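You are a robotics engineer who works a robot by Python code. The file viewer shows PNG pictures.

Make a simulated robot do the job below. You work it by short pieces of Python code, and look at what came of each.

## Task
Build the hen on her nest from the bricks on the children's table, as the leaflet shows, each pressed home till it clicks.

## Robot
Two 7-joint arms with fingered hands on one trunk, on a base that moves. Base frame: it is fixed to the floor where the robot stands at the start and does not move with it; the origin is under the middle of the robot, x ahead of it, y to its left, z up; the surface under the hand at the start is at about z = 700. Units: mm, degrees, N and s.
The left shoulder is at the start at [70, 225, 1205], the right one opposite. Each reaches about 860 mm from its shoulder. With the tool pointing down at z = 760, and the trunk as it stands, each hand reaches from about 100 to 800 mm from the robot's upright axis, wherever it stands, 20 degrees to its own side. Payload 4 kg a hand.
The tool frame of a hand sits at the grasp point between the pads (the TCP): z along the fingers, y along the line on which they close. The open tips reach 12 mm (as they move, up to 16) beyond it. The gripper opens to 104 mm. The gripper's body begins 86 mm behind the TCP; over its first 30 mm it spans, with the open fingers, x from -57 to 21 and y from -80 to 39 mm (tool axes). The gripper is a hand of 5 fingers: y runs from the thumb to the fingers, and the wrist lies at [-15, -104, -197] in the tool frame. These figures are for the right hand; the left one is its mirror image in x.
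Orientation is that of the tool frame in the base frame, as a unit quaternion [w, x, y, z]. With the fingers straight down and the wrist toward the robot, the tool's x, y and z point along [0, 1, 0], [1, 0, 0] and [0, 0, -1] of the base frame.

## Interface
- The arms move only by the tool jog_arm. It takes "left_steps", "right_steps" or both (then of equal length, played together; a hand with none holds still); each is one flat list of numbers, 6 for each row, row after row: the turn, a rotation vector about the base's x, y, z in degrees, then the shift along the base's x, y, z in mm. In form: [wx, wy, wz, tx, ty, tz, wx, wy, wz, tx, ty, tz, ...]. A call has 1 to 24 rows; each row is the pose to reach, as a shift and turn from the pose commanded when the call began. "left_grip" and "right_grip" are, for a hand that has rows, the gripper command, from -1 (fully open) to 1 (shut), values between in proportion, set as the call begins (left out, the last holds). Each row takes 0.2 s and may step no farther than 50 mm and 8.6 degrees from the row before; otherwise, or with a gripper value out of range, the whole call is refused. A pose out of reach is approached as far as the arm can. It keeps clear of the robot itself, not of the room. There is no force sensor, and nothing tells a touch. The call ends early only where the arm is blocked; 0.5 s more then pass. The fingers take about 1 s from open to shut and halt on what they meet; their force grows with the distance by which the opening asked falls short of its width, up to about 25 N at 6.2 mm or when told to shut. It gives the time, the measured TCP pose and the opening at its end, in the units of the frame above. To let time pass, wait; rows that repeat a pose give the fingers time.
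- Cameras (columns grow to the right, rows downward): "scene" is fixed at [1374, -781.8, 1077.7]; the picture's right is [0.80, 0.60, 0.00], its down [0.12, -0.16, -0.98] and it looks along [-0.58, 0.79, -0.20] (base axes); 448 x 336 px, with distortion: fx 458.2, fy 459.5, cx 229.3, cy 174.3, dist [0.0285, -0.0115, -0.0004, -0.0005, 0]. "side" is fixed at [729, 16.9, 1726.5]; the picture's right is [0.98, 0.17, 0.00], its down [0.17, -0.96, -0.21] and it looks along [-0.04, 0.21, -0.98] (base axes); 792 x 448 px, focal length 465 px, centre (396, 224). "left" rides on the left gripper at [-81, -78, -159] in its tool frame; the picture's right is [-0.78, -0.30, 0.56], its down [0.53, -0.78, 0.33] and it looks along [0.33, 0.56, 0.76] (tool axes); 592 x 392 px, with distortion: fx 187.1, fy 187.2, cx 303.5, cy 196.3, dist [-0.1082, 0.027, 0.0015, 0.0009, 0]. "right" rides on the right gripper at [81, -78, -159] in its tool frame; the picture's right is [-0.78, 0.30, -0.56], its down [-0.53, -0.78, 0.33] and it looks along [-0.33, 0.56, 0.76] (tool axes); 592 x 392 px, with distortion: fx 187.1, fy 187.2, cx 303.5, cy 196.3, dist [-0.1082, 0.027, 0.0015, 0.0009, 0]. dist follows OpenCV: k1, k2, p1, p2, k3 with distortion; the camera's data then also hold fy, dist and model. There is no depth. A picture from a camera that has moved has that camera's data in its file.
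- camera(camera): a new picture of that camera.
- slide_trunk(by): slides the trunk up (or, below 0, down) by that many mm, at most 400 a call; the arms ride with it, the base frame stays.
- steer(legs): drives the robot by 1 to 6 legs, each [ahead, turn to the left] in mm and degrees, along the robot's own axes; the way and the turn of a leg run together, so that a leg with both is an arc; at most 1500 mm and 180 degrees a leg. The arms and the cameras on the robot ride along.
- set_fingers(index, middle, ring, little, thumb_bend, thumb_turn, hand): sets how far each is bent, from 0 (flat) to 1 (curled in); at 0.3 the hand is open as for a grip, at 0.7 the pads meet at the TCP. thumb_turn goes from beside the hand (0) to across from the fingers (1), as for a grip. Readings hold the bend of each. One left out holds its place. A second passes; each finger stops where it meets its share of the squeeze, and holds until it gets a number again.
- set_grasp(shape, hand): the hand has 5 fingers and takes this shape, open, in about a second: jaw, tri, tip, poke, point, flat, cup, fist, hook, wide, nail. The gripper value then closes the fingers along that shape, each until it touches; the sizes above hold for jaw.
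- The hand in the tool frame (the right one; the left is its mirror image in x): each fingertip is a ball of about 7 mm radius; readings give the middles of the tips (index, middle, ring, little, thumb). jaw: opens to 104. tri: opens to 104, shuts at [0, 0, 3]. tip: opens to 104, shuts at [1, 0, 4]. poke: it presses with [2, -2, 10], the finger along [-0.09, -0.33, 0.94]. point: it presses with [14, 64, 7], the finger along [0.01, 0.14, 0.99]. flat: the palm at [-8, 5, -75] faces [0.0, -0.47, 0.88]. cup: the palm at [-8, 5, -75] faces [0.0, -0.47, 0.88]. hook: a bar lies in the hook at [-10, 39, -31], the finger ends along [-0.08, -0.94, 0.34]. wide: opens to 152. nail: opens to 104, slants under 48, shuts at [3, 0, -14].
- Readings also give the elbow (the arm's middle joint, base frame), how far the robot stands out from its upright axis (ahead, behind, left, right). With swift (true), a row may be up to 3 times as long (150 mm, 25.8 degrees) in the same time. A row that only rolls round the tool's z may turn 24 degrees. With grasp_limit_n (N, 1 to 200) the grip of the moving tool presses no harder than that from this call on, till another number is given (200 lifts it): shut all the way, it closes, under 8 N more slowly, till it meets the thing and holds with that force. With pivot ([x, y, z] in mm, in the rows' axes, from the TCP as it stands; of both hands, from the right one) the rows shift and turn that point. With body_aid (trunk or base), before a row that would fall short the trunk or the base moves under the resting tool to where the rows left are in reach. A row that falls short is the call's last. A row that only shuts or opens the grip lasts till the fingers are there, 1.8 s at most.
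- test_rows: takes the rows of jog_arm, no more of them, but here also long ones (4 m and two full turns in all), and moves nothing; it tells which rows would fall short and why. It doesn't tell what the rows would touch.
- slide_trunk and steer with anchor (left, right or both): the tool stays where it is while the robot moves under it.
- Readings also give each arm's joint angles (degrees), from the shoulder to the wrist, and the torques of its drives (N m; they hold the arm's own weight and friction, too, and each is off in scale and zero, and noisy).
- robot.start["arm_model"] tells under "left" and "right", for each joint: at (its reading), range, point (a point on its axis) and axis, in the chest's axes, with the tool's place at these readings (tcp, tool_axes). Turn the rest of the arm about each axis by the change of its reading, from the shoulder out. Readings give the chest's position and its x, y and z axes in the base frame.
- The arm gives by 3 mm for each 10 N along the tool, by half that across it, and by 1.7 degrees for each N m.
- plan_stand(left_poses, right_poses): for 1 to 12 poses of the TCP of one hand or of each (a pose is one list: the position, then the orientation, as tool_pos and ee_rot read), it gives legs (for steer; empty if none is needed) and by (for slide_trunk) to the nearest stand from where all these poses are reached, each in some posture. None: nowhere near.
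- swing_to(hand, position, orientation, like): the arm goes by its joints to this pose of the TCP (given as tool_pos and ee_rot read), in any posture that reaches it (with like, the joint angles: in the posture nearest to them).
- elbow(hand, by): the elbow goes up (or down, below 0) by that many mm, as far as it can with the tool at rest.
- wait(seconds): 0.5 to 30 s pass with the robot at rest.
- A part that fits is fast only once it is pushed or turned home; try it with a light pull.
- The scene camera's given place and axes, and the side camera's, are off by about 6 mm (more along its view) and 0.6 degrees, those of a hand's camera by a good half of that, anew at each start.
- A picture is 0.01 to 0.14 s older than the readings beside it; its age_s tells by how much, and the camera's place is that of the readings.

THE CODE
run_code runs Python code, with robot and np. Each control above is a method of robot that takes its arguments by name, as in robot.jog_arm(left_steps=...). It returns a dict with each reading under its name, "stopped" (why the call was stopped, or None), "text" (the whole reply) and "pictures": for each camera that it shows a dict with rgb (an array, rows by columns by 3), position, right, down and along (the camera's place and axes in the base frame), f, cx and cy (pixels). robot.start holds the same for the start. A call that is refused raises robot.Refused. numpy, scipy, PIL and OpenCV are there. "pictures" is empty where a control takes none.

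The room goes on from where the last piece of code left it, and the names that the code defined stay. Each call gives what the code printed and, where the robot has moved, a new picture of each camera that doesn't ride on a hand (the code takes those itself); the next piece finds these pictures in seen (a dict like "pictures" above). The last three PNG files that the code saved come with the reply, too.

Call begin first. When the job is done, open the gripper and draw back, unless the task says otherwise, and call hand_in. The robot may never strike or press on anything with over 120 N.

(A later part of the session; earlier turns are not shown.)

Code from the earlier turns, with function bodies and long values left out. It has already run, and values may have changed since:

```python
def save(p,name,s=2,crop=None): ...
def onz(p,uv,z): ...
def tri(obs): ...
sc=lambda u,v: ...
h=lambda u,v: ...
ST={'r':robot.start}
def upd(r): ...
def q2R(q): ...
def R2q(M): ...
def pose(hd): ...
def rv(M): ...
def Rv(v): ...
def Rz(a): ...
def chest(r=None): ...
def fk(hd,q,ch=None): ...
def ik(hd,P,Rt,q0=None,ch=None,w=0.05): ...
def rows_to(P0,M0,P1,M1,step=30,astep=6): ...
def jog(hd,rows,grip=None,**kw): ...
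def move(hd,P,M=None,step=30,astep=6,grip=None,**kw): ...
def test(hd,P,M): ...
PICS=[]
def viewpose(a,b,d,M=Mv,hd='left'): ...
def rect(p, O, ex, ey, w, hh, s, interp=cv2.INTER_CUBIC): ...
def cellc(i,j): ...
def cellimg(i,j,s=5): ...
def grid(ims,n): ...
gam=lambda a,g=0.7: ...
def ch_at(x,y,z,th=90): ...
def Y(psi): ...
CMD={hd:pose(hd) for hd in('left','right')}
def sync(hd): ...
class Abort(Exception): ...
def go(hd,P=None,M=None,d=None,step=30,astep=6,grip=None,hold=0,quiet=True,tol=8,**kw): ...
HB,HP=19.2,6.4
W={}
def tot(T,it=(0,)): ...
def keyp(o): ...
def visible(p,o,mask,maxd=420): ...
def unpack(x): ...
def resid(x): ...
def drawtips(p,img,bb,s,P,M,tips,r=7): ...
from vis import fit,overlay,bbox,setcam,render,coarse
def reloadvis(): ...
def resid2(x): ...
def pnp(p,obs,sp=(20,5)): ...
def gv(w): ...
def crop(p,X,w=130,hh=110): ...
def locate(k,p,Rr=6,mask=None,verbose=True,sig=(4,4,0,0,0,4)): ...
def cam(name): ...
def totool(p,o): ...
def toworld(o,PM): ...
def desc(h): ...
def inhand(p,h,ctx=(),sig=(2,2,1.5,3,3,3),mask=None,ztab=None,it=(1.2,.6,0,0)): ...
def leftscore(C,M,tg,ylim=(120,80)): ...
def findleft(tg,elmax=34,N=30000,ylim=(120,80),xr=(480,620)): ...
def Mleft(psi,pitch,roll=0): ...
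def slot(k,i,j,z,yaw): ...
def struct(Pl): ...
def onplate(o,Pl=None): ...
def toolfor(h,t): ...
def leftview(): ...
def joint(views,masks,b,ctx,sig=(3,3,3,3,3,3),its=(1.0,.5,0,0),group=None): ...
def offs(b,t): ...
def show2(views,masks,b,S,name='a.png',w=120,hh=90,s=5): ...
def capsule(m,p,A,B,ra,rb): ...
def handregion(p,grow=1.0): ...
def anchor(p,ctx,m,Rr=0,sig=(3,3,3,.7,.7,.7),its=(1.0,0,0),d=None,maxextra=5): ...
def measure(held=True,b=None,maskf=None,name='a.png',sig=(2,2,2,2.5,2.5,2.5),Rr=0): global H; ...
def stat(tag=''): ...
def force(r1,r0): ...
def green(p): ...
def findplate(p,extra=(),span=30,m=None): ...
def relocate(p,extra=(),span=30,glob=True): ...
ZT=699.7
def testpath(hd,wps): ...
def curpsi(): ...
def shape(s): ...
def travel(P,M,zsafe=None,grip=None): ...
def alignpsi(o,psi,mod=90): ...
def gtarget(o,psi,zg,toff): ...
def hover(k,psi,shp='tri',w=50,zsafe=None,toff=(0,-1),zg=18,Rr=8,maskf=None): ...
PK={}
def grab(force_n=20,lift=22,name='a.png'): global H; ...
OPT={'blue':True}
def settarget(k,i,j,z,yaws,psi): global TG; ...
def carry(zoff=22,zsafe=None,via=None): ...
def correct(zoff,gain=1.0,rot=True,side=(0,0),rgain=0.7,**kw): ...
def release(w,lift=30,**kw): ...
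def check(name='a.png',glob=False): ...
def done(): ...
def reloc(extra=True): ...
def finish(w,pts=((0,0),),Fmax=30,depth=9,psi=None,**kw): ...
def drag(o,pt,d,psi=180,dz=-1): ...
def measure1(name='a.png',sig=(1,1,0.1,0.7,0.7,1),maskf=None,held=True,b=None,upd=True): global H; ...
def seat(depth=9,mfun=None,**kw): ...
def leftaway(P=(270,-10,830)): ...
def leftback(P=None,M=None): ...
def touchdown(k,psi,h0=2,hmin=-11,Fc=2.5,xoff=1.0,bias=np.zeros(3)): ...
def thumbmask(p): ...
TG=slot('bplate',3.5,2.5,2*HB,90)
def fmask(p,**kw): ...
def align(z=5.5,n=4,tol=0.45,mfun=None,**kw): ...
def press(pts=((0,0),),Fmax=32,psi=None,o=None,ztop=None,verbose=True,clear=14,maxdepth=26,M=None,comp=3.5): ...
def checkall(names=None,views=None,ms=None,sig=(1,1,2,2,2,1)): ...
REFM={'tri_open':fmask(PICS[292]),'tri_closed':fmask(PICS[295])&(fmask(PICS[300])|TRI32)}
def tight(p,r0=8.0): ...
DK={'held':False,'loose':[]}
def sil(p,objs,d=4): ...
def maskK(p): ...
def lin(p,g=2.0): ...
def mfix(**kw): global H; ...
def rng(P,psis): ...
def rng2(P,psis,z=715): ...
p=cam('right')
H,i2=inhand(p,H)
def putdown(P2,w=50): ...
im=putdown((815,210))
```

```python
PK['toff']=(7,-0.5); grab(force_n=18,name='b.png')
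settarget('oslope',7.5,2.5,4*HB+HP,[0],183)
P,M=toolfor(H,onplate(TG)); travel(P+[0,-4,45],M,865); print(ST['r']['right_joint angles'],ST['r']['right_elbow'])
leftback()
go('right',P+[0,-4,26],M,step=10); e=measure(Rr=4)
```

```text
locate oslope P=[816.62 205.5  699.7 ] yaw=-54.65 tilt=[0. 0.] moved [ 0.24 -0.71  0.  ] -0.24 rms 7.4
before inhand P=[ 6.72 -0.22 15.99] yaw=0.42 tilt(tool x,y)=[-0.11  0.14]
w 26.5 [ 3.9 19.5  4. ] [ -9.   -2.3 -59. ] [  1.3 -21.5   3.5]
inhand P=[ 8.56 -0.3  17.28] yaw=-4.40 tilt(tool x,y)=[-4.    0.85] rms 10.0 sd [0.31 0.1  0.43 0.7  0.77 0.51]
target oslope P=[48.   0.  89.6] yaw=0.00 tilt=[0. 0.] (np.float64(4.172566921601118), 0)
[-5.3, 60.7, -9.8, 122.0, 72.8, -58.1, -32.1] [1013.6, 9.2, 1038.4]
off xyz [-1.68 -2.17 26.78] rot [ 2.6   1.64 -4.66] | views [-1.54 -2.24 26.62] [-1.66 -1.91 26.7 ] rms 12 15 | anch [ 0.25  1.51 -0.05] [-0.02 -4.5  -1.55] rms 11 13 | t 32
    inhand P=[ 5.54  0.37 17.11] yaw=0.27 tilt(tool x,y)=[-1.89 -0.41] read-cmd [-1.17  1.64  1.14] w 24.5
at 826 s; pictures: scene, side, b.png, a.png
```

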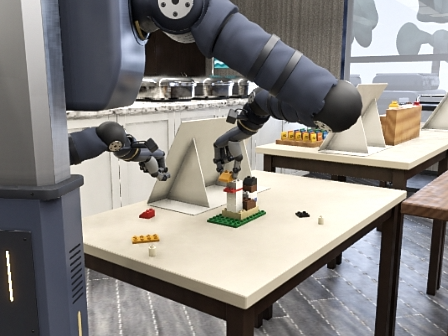

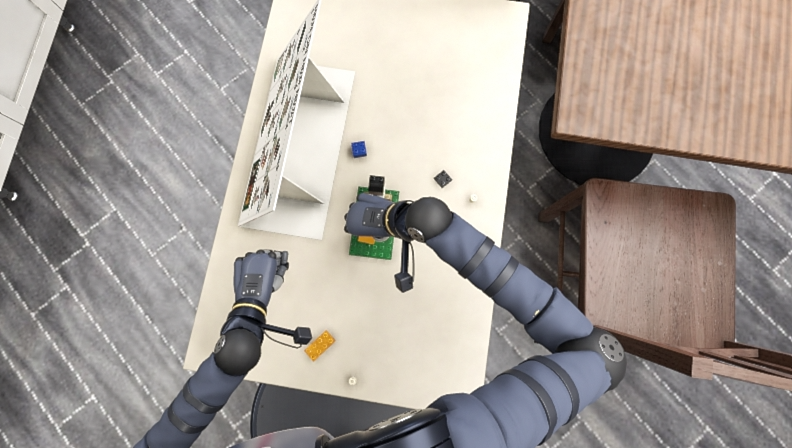

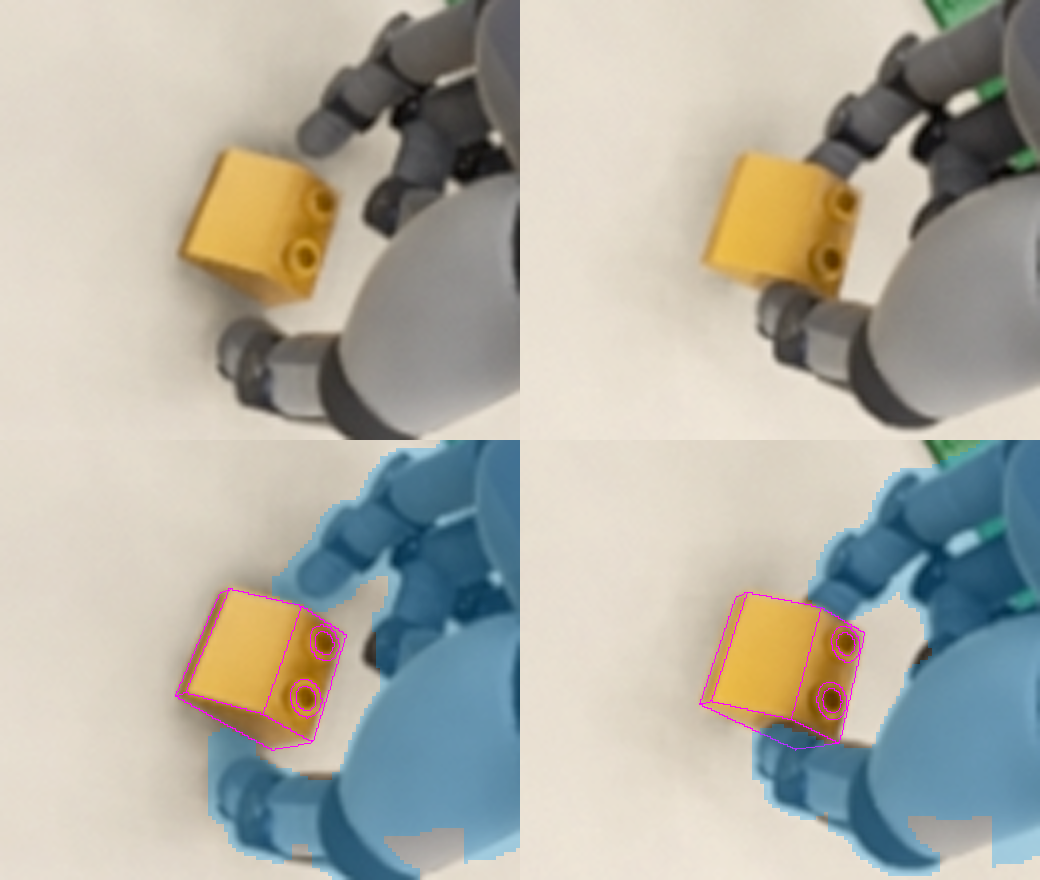

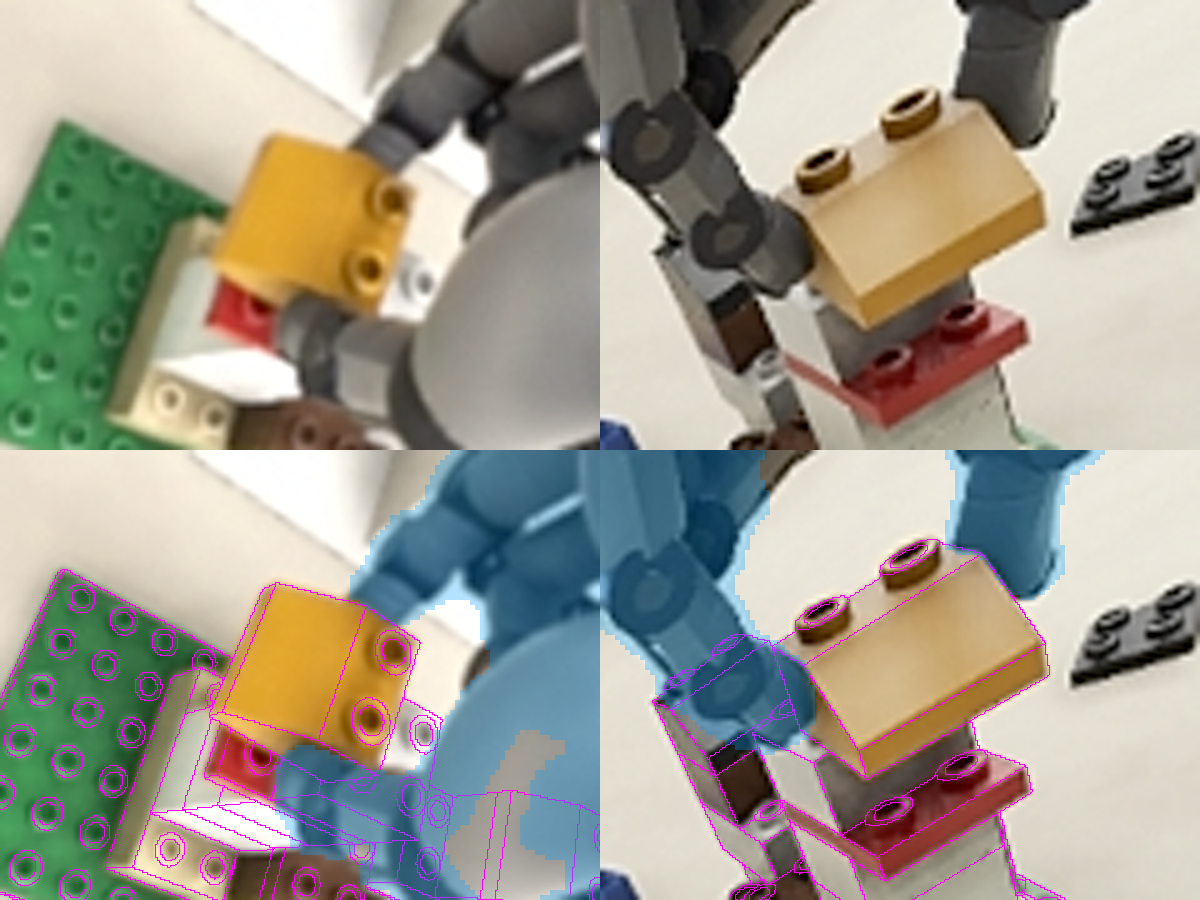

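```python
correct(24,side=(0,-2.5),rgain=0.9); e=measure(Rr=3,name=None)
if e[1]<-1.3 and abs(e[5])<1.8:
    correct(9,side=(0,-1.6),gain=0.8); e=measure()
```

```text
off xyz [-0.09 -1.   23.58] rot [ 0.51 -0.09 -0.81] | views [-0.13 -1.13 22.92] [-0.05 -0.47 23.48] rms 11 17 | anch [ 0.14 -0.22 -0.86] [ 0.03 -0.39  0.03] rms 8 13 | t 18
    inhand P=[ 5.47  0.25 16.94] yaw=0.46 tilt(tool x,y)=[-1.67  0.26] read-cmd [-1.77  0.63 -0.6 ] w 24.5
at 827 s; pictures: scene, side
```

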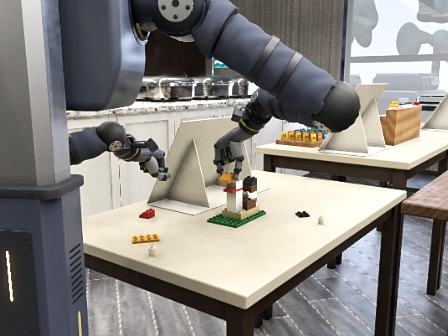

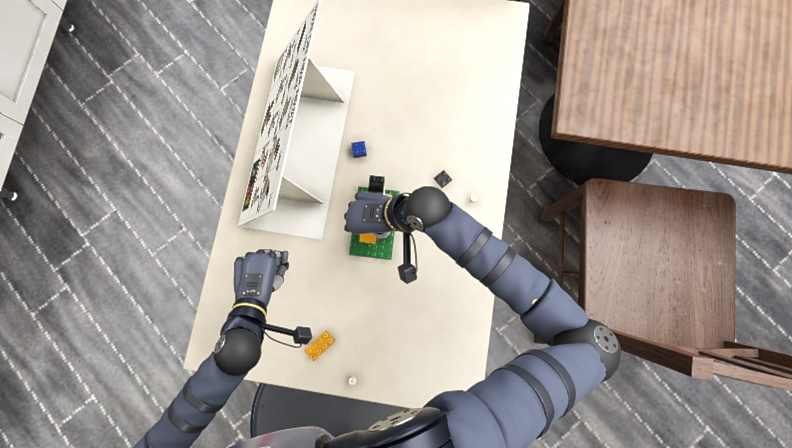

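```python
correct(23,side=(0,-2.0),gain=1.0); go('right',d=[0,0,-14],step=4); e=measure()
```

```text
off xyz [ 0.88 -1.19  9.35] rot [ 1.18 -0.74  1.54] | views [ 0.93 -1.34  9.46] [ 0.83 -1.36  9.44] rms 10 17 | anch [-0.54 -0.47  1.71] [-0.09  0.16 -0.1 ] rms 9 14 | t 21
    inhand P=[ 5.01 -0.17 17.05] yaw=-1.39 tilt(tool x,y)=[-0.45  0.46] read-cmd [-1.23  0.32  2.51] w 24.4
at 828 s; pictures: scene, side, a.png
```

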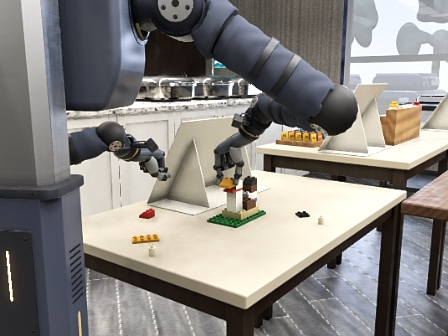

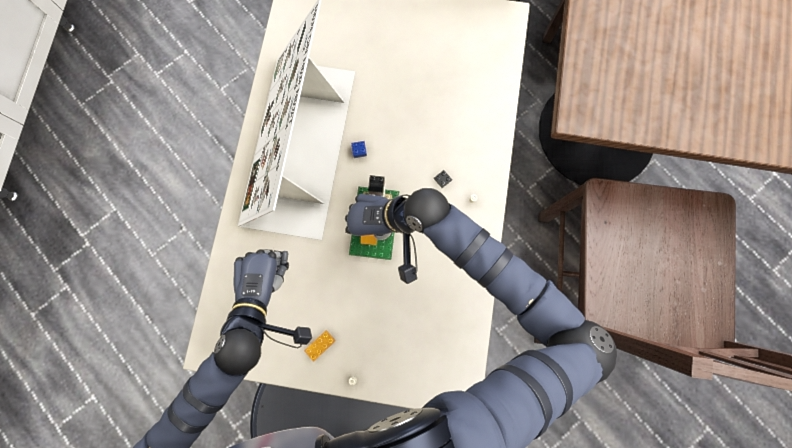

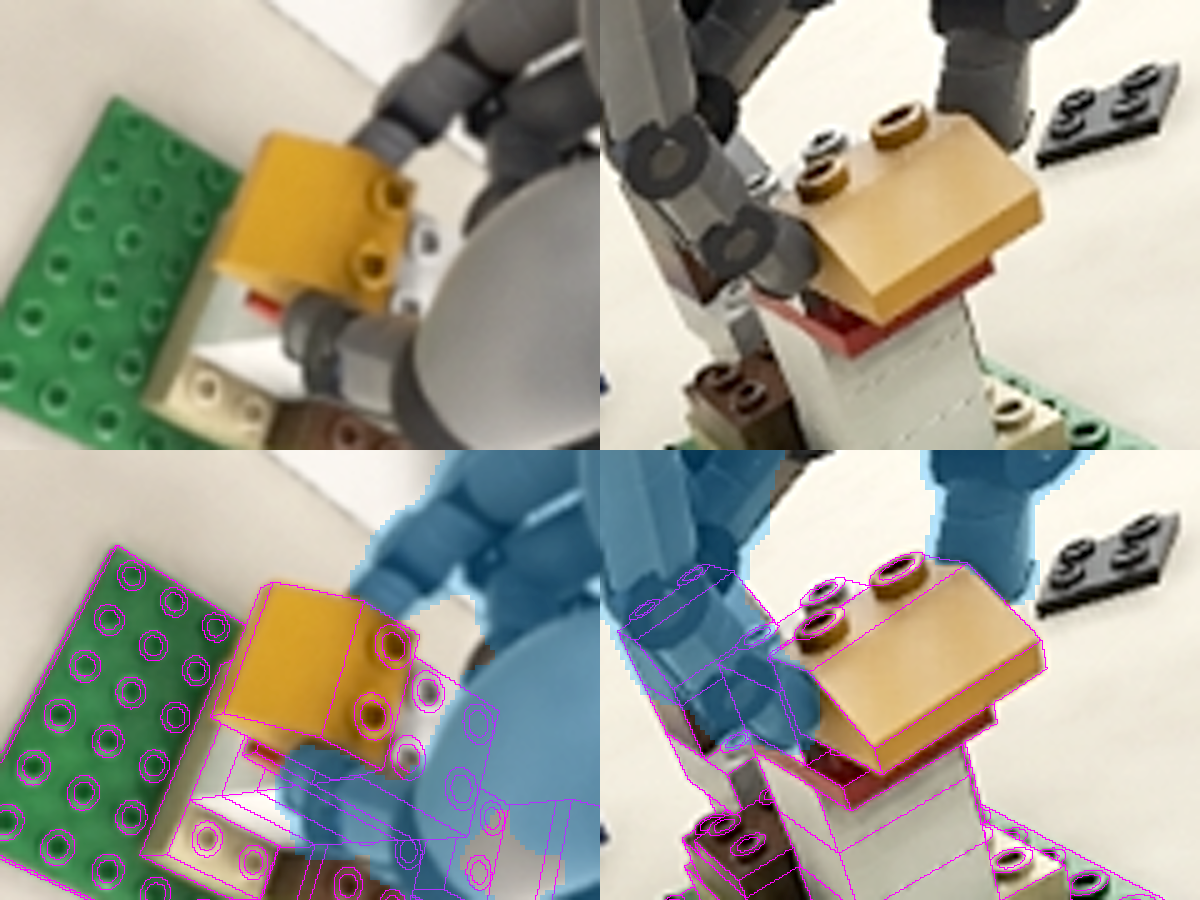

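```python
ok=align(n=3); print(ok, ST['r']['right_fingertips'])
```

```text
off xyz [-0.2  -0.8   5.35] rot [0.16 0.54 0.52] | views [ 0.2  -1.2   5.44] [-0.35 -0.85  5.43] rms 9 15 | anch [-0.23  0.63 -0.41] [-0.    0.06 -0.03] rms 9 15 | t 16
    inhand P=[ 4.82  0.05 16.84] yaw=-1.41 tilt(tool x,y)=[-1.    0.14] read-cmd [-1.35  1.75  0.12] w 24.4
off xyz [0.63 0.29 5.1 ] rot [0.03 0.4  0.42] | views [0.79 0.04 4.68] [0.47 0.37 5.16] rms 8 16 | anch [ 0.04 -0.33 -0.89] [-0.02 -0.01 -0.01] rms 10 14 | t 17
    inhand P=[ 4.79  0.07 16.82] yaw=-1.28 tilt(tool x,y)=[-1.16  0.36] read-cmd [-0.37  0.97 -1.13] w 24.4
off xyz [ 0.06 -0.43  6.03] rot [0.01 0.16 0.45] | views [ 0.37 -0.75  6.05] [-0.1  -0.45  6.12] rms 9 16 | anch [-0.57 -0.43 -0.98] [-0.   -0.01  0.01] rms 9 14 | t 14
    inhand P=[ 4.86  0.02 16.89] yaw=-1.31 tilt(tool x,y)=[-1.31  0.51] read-cmd [-1.69  0.74 -0.23] w 24.4
True [[-0.1, 19.1, 3.9], [-9.0, -2.3, -59.0], [-24.7, -3.9, -65.6], [-37.1, -5.9, -71.2], [-1.2, -21.7, 3.1]]
at 830 s; pictures: scene, side, a.png
```

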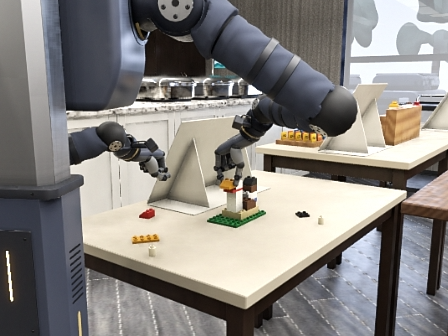

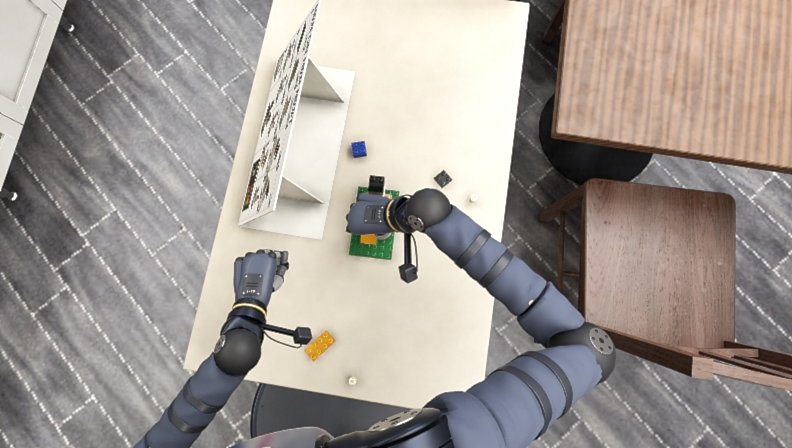

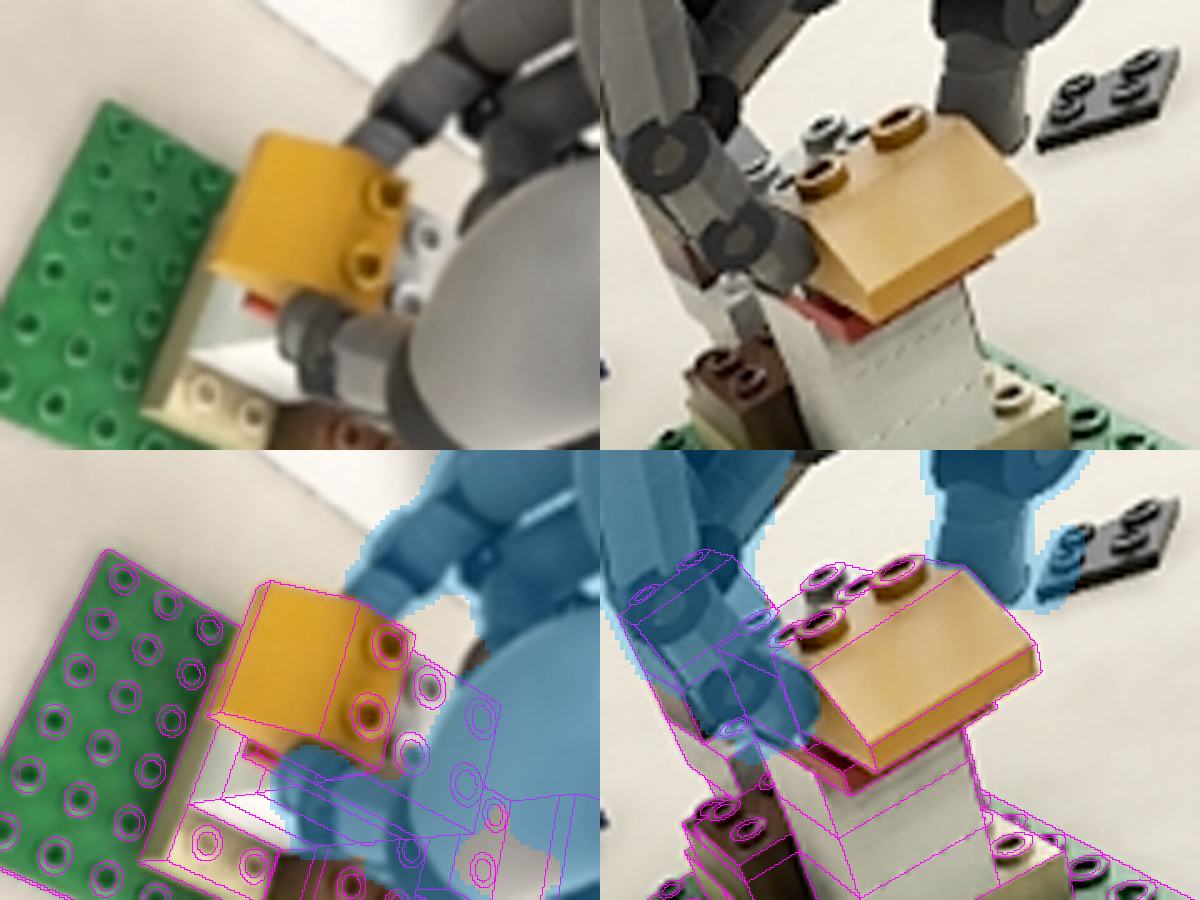

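```python
go('right',d=[0,0.25,0]); e=seat(6.5); print(ST['r']['right_fingertips'])
```

```text
seat F [2.14 0.82 9.98] err [-0.69  0.89  6.1 ]
off xyz [ 0.    0.32 -0.41] rot [-0.44  0.54  0.33] | views [ 0.2   0.08 -0.35] [-0.03  0.35 -0.42] rms 8 12 | anch [ 0.17 -0.46 -1.25] [-0.22  0.48 -0.08] rms 11 13 | t 20
    inhand P=[ 4.84  0.05 16.76] yaw=-1.06 tilt(tool x,y)=[-1.38  0.06] read-cmd [-0.49  0.49  0.3 ] w 24.1
[[-0.1, 19.1, 3.9], [-9.0, -2.3, -59.0], [-24.7, -3.9, -65.6], [-37.1, -5.9, -71.2], [-1.2, -21.7, 3.1]]
at 833 s; pictures: scene, side, a.png
```

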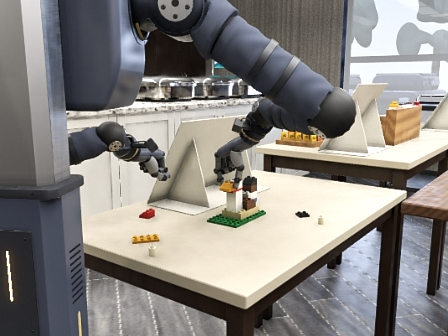

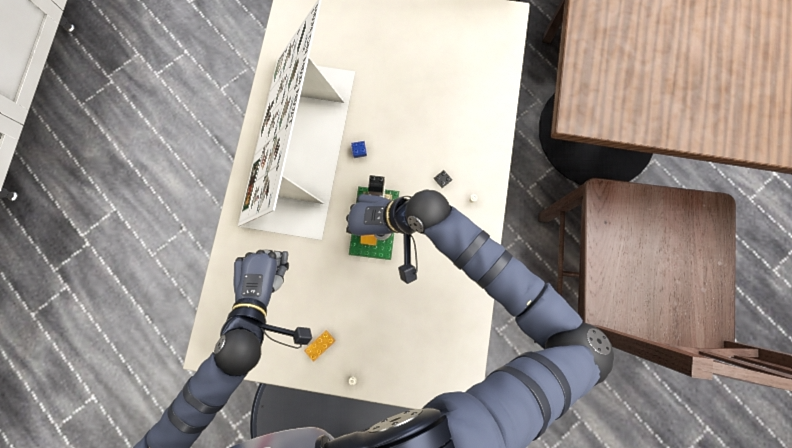

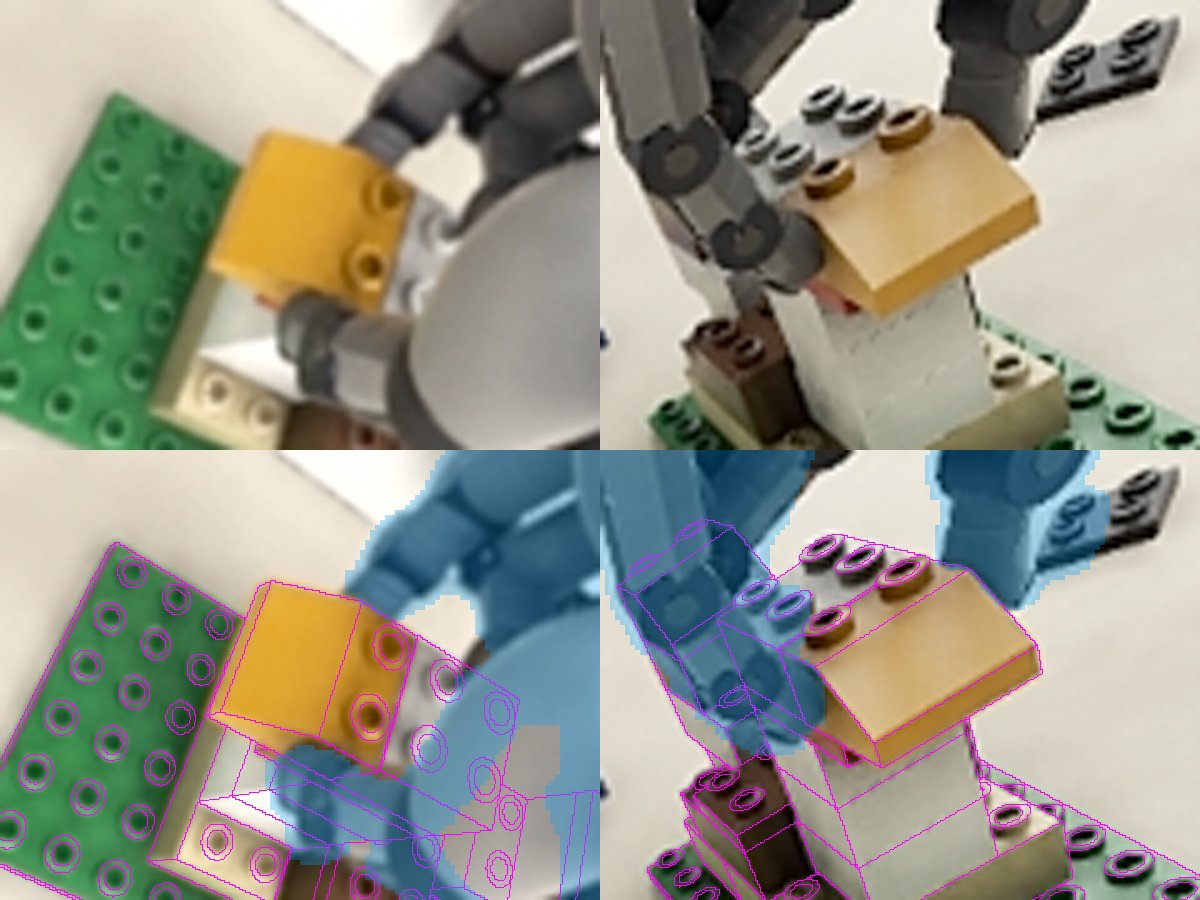

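```python
e=release(44,lift=40,sig=(1,1,1.5,1.5,1.5,1.5)); checkall(['rplate','w22d','oslope'])
```

```text
off xyz [-0.26 -0.27 -0.1 ] rot [-0.66  0.91  0.59] | views [ 0.03 -0.53 -0.06] [-0.28 -0.11 -0.18] rms 7 12 | anch [ 0.53  0.25 -0.99] [-0.04 -0.43  0.05] rms 8 14 | t 17
  rplate  [ 0.06 -0.3   0.61  1.27 -0.96 -0.36] sd z 0.57
  w22d    [0.05 0.44 0.08 1.24 0.01 0.17] sd z 0.07
  oslope  [-0.24 -0.17 -0.1  -0.49  0.78  0.35] sd z 0.06
at 837 s; pictures: scene, side, a.png
```

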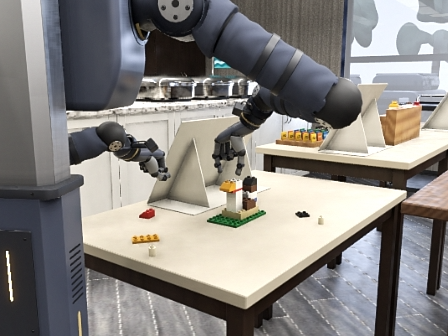

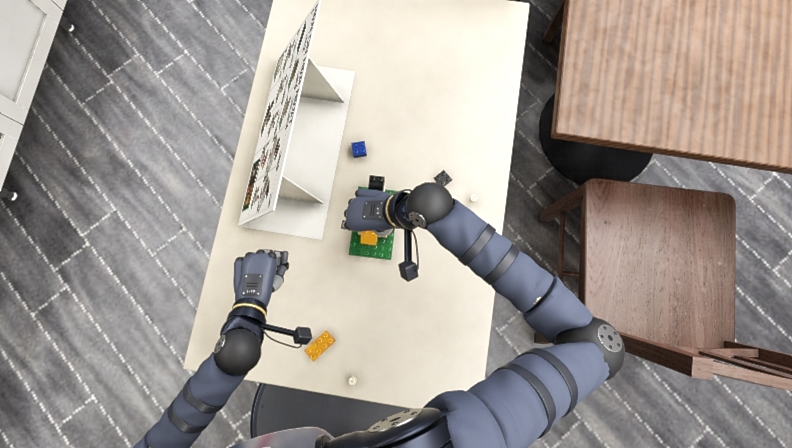

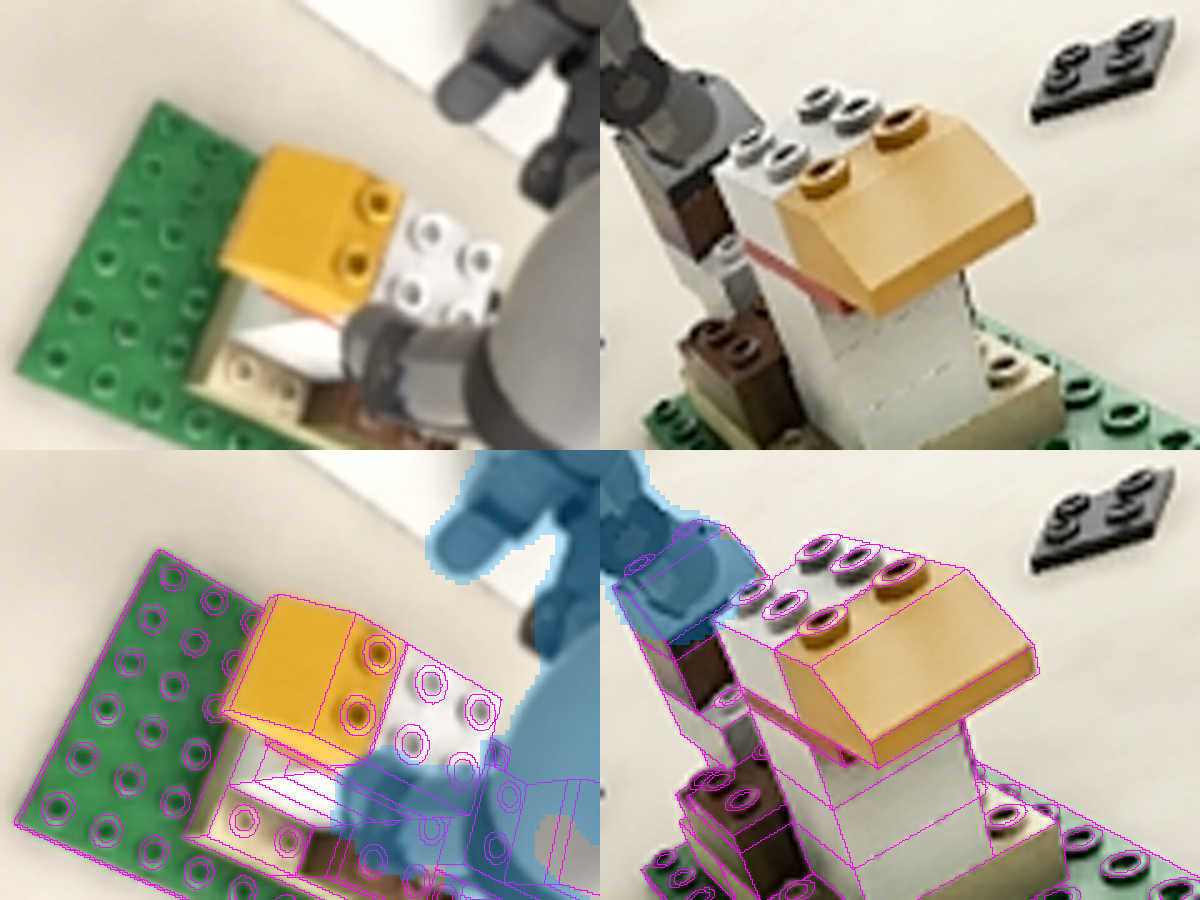

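```python
done()
ids=[p['id'] for p in PICS if p['name']=='right' and p['st']['right_shape']=='nail' and p['id']>330]; print([(i,PICS[i]['st']['right_width'],round(PICS[i]['st']['right_tool_pos'][2])) for i in ids])
OPT['thumb']=True
cl=[i for i in ids if PICS[i]['st']['right_width']<30]
REFM['nail_closed']=fmask(PICS[cl[0]])
def tight(p,r0=8.0):
    st=p['st']; P,M=p['tool'] if p['name']=='right' else (np.array(st['right_tool_pos']),q2R(st['right_ee_rot']))
    m=np.zeros(p['rgb'].shape[:2],np.uint8); tips=np.array(st['right_fingertips'],float); w=lambda v:P+M@np.array(v,float)
    shp=st['right_shape']; nail=shp=='nail'
    for i in ([0,1] if shp=='tri' else [0]):
        t=tips[i]; a=t+([0,22,-12] if nail else [0,14,-20]); b=t+([0,38,-32] if nail else [0,24,-45])
        capsule(m,p,w(t),w(a),r0,r0+2.5); capsule(m,p,w(a),w(b),r0+2.5,r0+5)
    if shp!='poke':
        t=tips[4]; a=t+([0,-20,-13] if nail else [0,-8,-22]); b=t+([0,-36,-28] if nail else [0,-16,-50])
        capsule(m,p,w(t),w(a),r0+1,r0+4); capsule(m,p,w(a),w(b),r0+4,r0+7)
    return m>0
DK.update(held=False,tg=False,loose=['kplate'])
upd(robot.elbow(hand='right',by=-60)); sync('right'); print(ST['r']['right_joint angles'],ST['r']['right_elbow'])
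go('right',[*CMD['right'][0][:2],865],Y(180))
hover('kplate',139.5,shp='nail',w=43,zsafe=865,toff=(1.5,0),Rr=8,maskf=maskK); print(ST['r']['right_elbow'])
lp=[p for p in PICS if p['name']=='left' and p['st']['right_shape']=='nail' and p['id']>330]
save(np.hstack([np.vstack(overlay(p,[],crop(p,np.array(p['st']['right_tool_pos'])+[0,0,10],120,100),4,mask=tight(p))) for p in lp[1:5:3]]+[np.vstack(overlay(PICS[cl[0]],[],(230,170,350,270),4,mask=REFM['nail_closed']))]),'b.png',1)
```

```text
['tanA', 'tanB', 'tanC', 'w22a', 'w24', 'b13a', 'b13b', 'bplate', 'w23', 'w22b', 'b22', 'w22c', 'kslope', 'rplate', 'w22d', 'oslope']
[(334, 42.1, 755), (335, 42.1, 739), (336, 42.1, 713), (337, 42.1, 693), (338, 25.1, 724), (339, 24.2, 798), (340, 24.2, 798), (342, 24.2, 790), (344, 24.2, 784), (346, 24.7, 781), (348, 37.3, 810)]
[-3.6, 45.5, -1.0, 117.6, 71.5, -76.3, -41.8] [971.3, -12.6, 972.0]
locate kplate P=[773.34 343.   699.7 ] yaw=49.72 tilt=[0. 0.] moved [-0.97 -2.58  0.  ] 0.22 rms 9.3
locate kplate P=[773.86 344.29 699.7 ] yaw=50.03 tilt=[0. 0.] moved [0.52 1.29 0.  ] 0.32 rms 9.1
inhand P=[ 1.41  0.69 39.35] yaw=179.56 tilt(tool x,y)=[ 0.03 -0.07] [-0.1, 40.7, 8.7, 81.3, 62.1, -58.2, -38.2]
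[947.8, -10.5, 955.9]
at 844 s; pictures: scene, side, a.png, b.png
```

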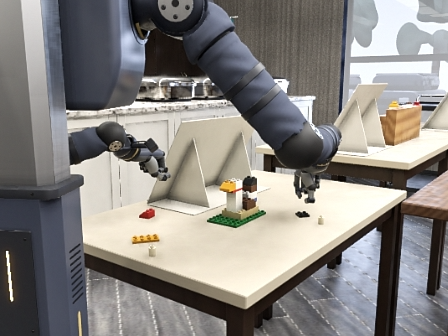

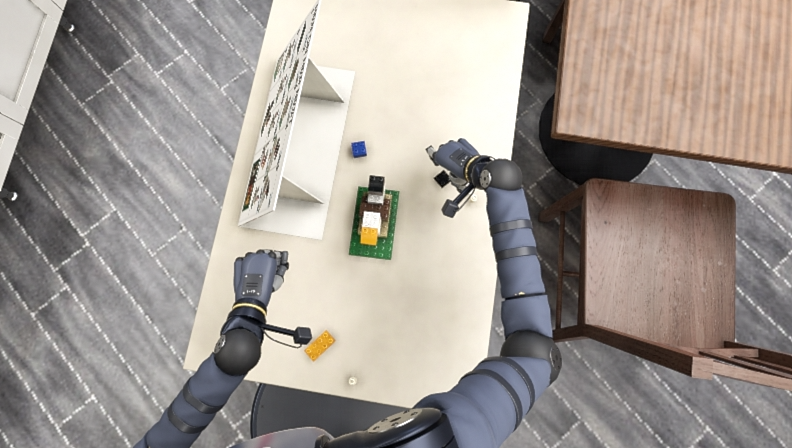

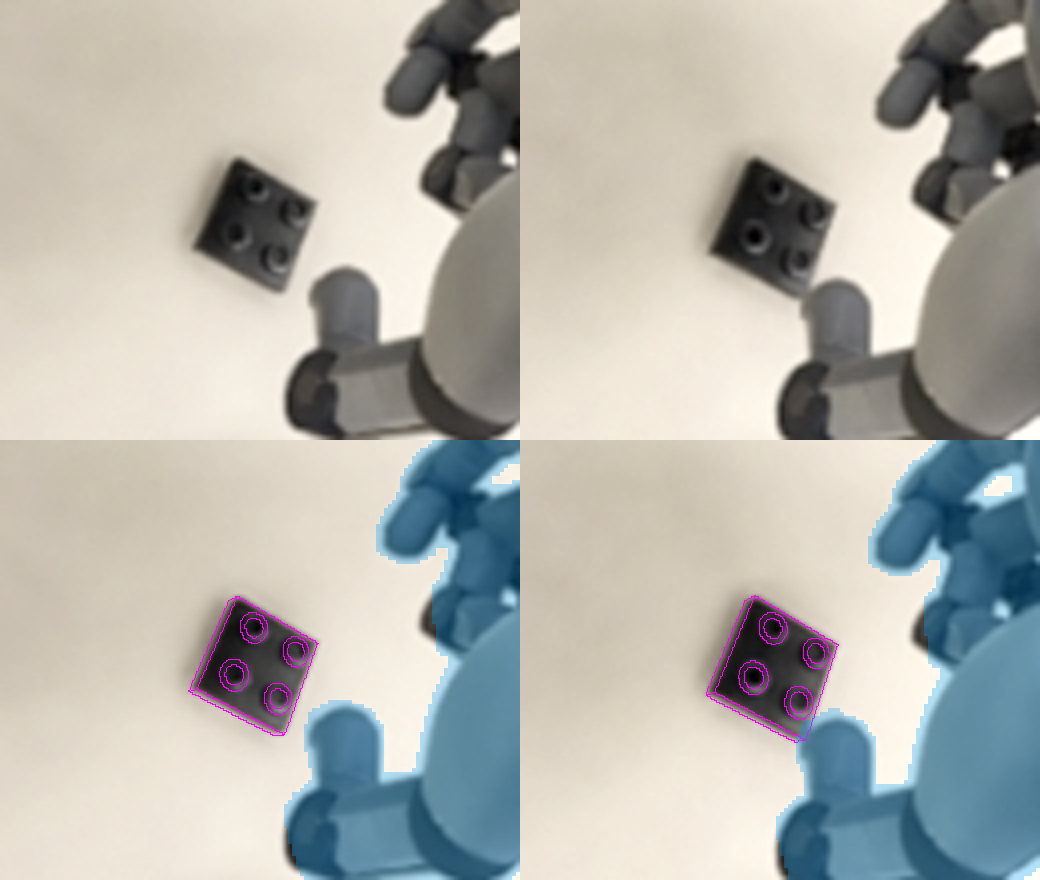

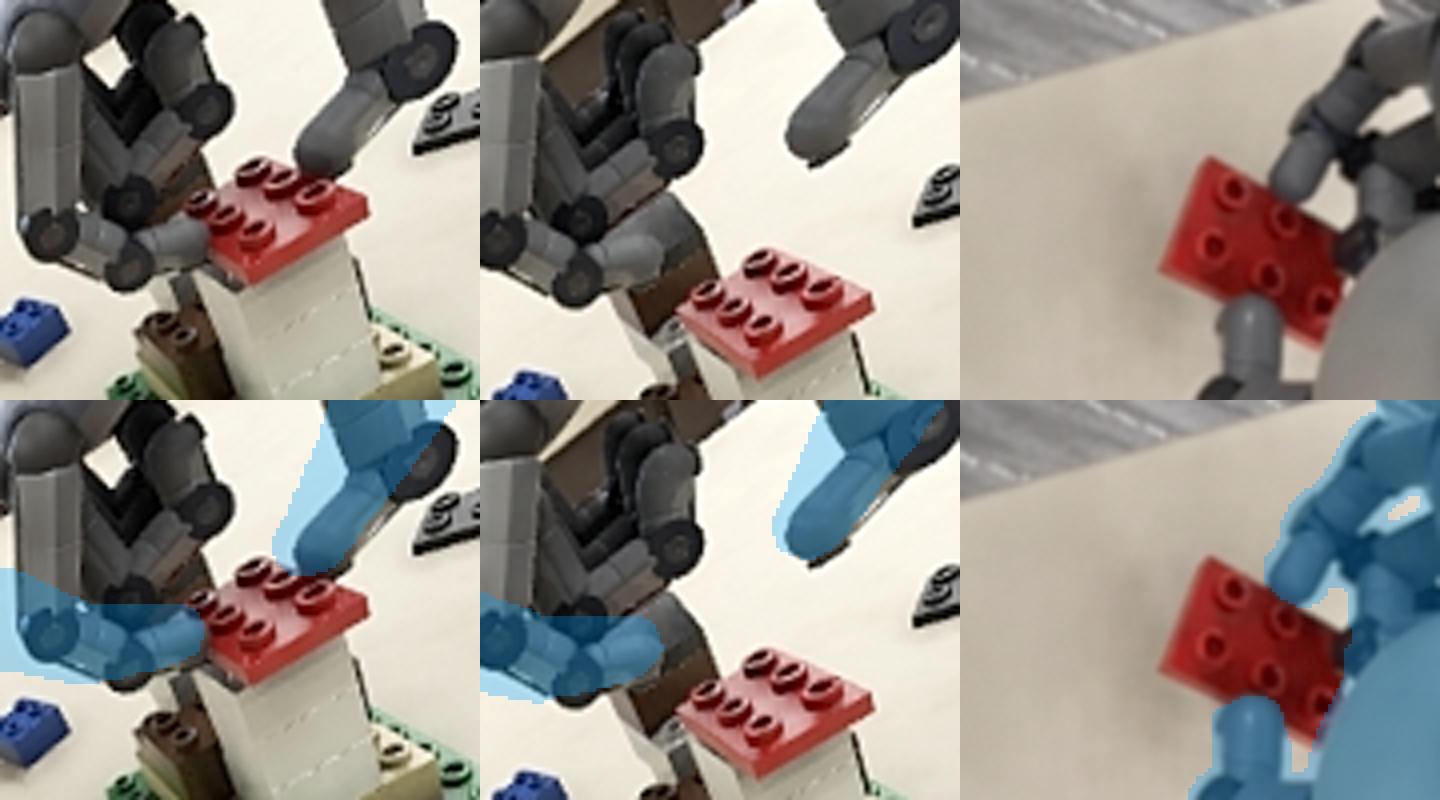

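```python
P,M=gtarget(W['kplate'],139.5,14,(1.5,0)); go('right',P-PK['bias']*[1,1,0],M,step=10); p=cam('right'); i1=locate('kplate',p,Rr=0,mask=maskK(p)); print(desc(totool(p,W['kplate'])))
bias=p['tool'][0]-CMD['right'][0]
r0=touchdown('kplate',139.5,bias=bias,xoff=1.5); p=cam('right'); i2=locate('kplate',p,Rr=0,mask=maskK(p)); H=totool(p,W['kplate']); print(desc(H),ST['r']['right_fingertips'])
if abs(H.P[1])<2.5 and abs(H.P[0]-1.5)<2.5 and H.P[2]<-5:
    r=go('right',grip=1,grasp_limit_n=5,hold=1); print(r['right_width'],r['right_fingertips'])
    r=go('right',d=[0,0,32],step=8); print(r['right_width'],r['right_fingertips']); DK.update(held=True,loose=[]); H=H.at(P=[H.P[0],-0.8,-5])
    p=cam('right'); H,i3=inhand(p,H,sig=(3,2,1.5,5,10,5),it=(1.5,1.2,.6,0,0),mask=maskK(p)); save(np.hstack([i1,i2,i3]),'a.png',1)
else: save(np.hstack([i1,i2]),'a.png',1)
```

```text
locate kplate P=[773.65 344.63 699.7 ] yaw=49.83 tilt=[0. 0.] moved [-0.2   0.34  0.  ] -0.21 rms 7.9
inhand P=[ 0.83  0.7  13.41] yaw=-179.78 tilt(tool x,y)=[ 0.11 -0.04]
0.5 read h 0.3 F 0.5 | -1.0 read h -2.0 F -1.3 | -2.5 read h -2.3 F 0.9 | -4.0 read h -4.6 F 1.0 | -5.5 read h -5.1 F 1.0 | -7.0 read h -5.4 F 3.3 | 
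locate kplate P=[773.85 344.63 699.7 ] yaw=48.93 tilt=[0. 0.] moved [ 0.2 -0.   0. ] -0.9 rms 6.9
inhand P=[ 0.91  0.83 -5.4 ] yaw=-178.94 tilt(tool x,y)=[-0.03  0.07] [[1.3, 27.6, -14.4], [-8.6, -3.1, -47.0], [-24.7, -6.8, -55.7], [-35.5, -8.2, -62.1], [0.4, -30.1, -15.0]]
30.8 [[1.9, 19.2, -13.6], [-8.6, -3.1, -47.0], [-24.7, -6.8, -55.7], [-35.5, -8.2, -62.1], [2.5, -25.0, -15.4]]
25.2 [[3.2, 16.8, -13.5], [-8.6, -2.7, -55.6], [-25.0, -7.3, -62.6], [-36.3, -6.9, -67.2], [1.4, -25.3, -14.3]]
inhand P=[ 0.52 -2.73  1.68] yaw=179.41 tilt(tool x,y)=[0.14 1.45] rms 15.7 sd [0.09 0.38 0.49 0.55 0.69 0.34]
at 851 s; pictures: scene, side, a.png
```

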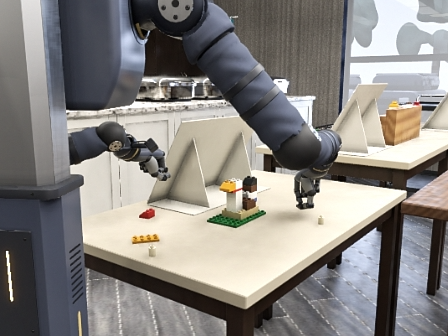

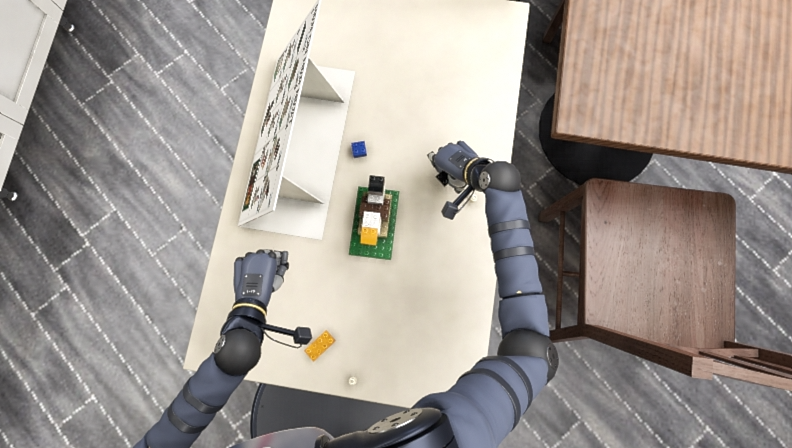

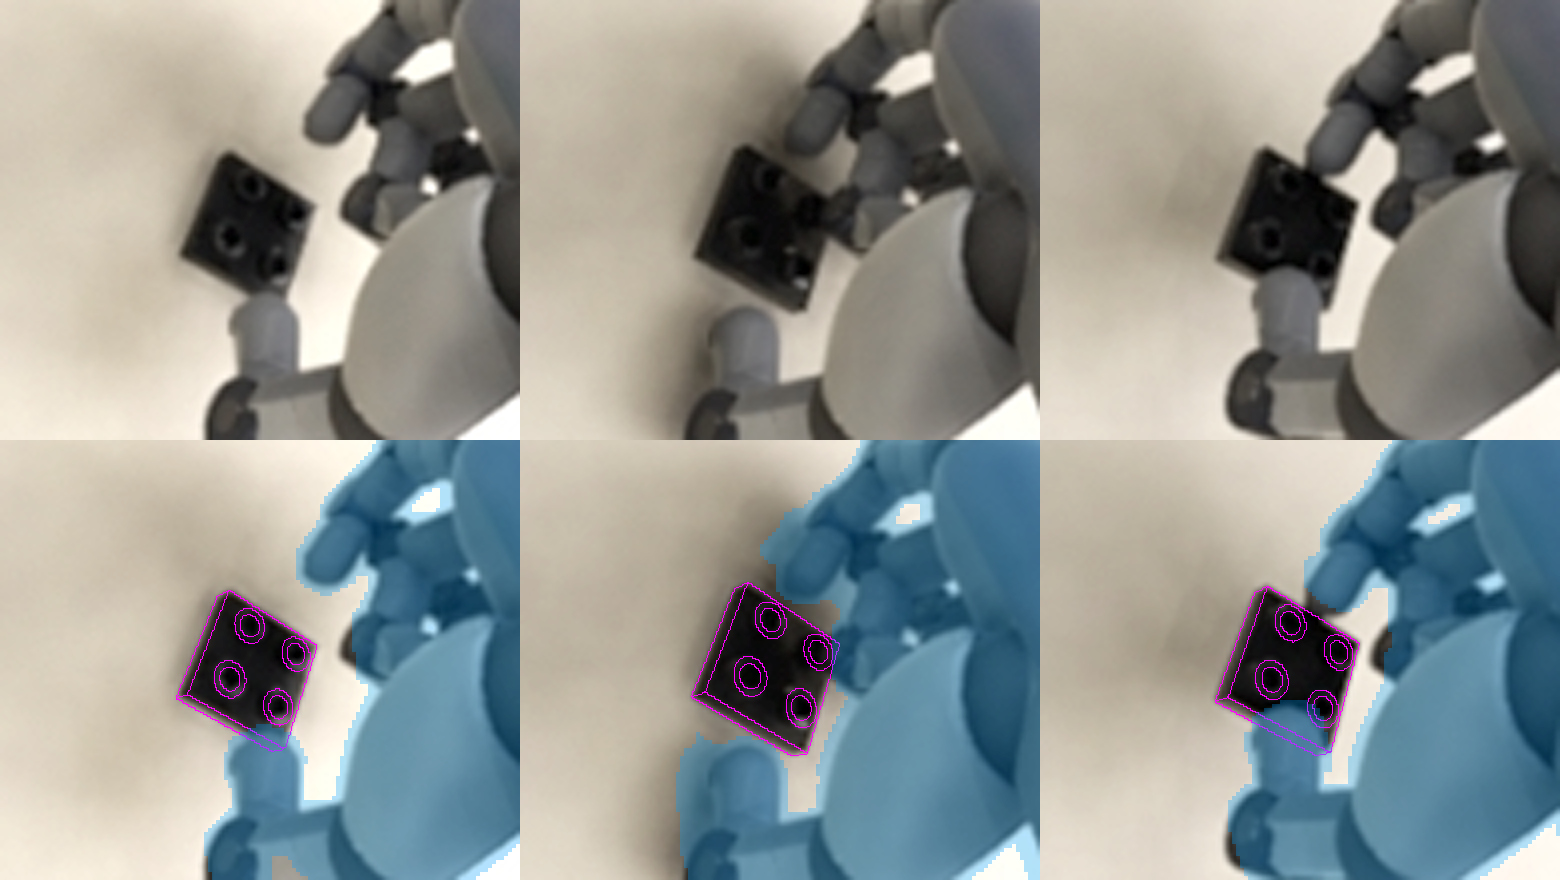

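```python
m=np.zeros((392,592),np.uint8); t_=np.array(ST['r']['right_fingertips'][0]); P_,M_=p['tool']; capsule(m,p,P_+M_@t_,P_+M_@(t_+[0,10,-5]),8,9); REFM['nail_closed']=REFM['nail_closed']|(m>0)
H=H.at(P=[1.5,-3.5,-3])
go('right',[*CMD['right'][0][:2],860],step=12)
settarget('kplate',5.5,2.5,5*HB+HP,[0,90,180,270],183); P,M=toolfor(H,onplate(TG)); go('right',[P[0],P[1],860],Y(183),step=18,astep=3.5); print(ST['r']['right_joint angles'],ST['r']['right_width'],ST['r']['right_fingertips'])
go('right',P+[0,0,22],Y(183),step=8)
p=cam('right'); H,i2=inhand(lin(p,1.8),H,sig=(3,2,0.8,5,8,5),it=(1.5,1.2,.6,0,0),mask=maskK(p))
e=measure(Rr=4,sig=(2,2,3,5,5,3),maskf=maskK)
```

```text
target kplate P=[ 16.    0.  108.8] yaw=180.00 tilt=[0. 0.] (np.float64(1.4376973161809565), 180)
[3.5, 46.2, -2.7, 113.1, 74.3, -79.6, -42.2] 25.7 [[3.2, 16.8, -13.5], [-9.1, -3.1, -57.8], [-24.9, -4.8, -64.3], [-36.5, -5.5, -69.0], [0.7, -25.2, -14.3]]
inhand P=[ 2.14 -5.2  -2.4 ] yaw=176.33 tilt(tool x,y)=[-0.23 -4.08] rms 16.4 sd [0.3  0.28 0.49 0.93 0.84 0.48]
<string>:155: RuntimeWarning: invalid value encountered in power
<string>:155: RuntimeWarning: invalid value encountered in cast
off xyz [ 0.61  0.92 18.37] rot [1.57 0.23 2.1 ] | views [-0.5   1.82 16.5 ] [ 0.55  1.5  18.39] rms 9 27 | anch [-0.46  0.19 -0.85] [ 0.03 -0.02  0.01] rms 9 15 | t 15
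    inhand P=[ 0.37 -3.65  0.69] yaw=177.58 tilt(tool x,y)=[1.51 0.14] read-cmd [ 0.39  0.3  -1.1 ] w 25.0
at 858 s; pictures: scene, side, a.png
```

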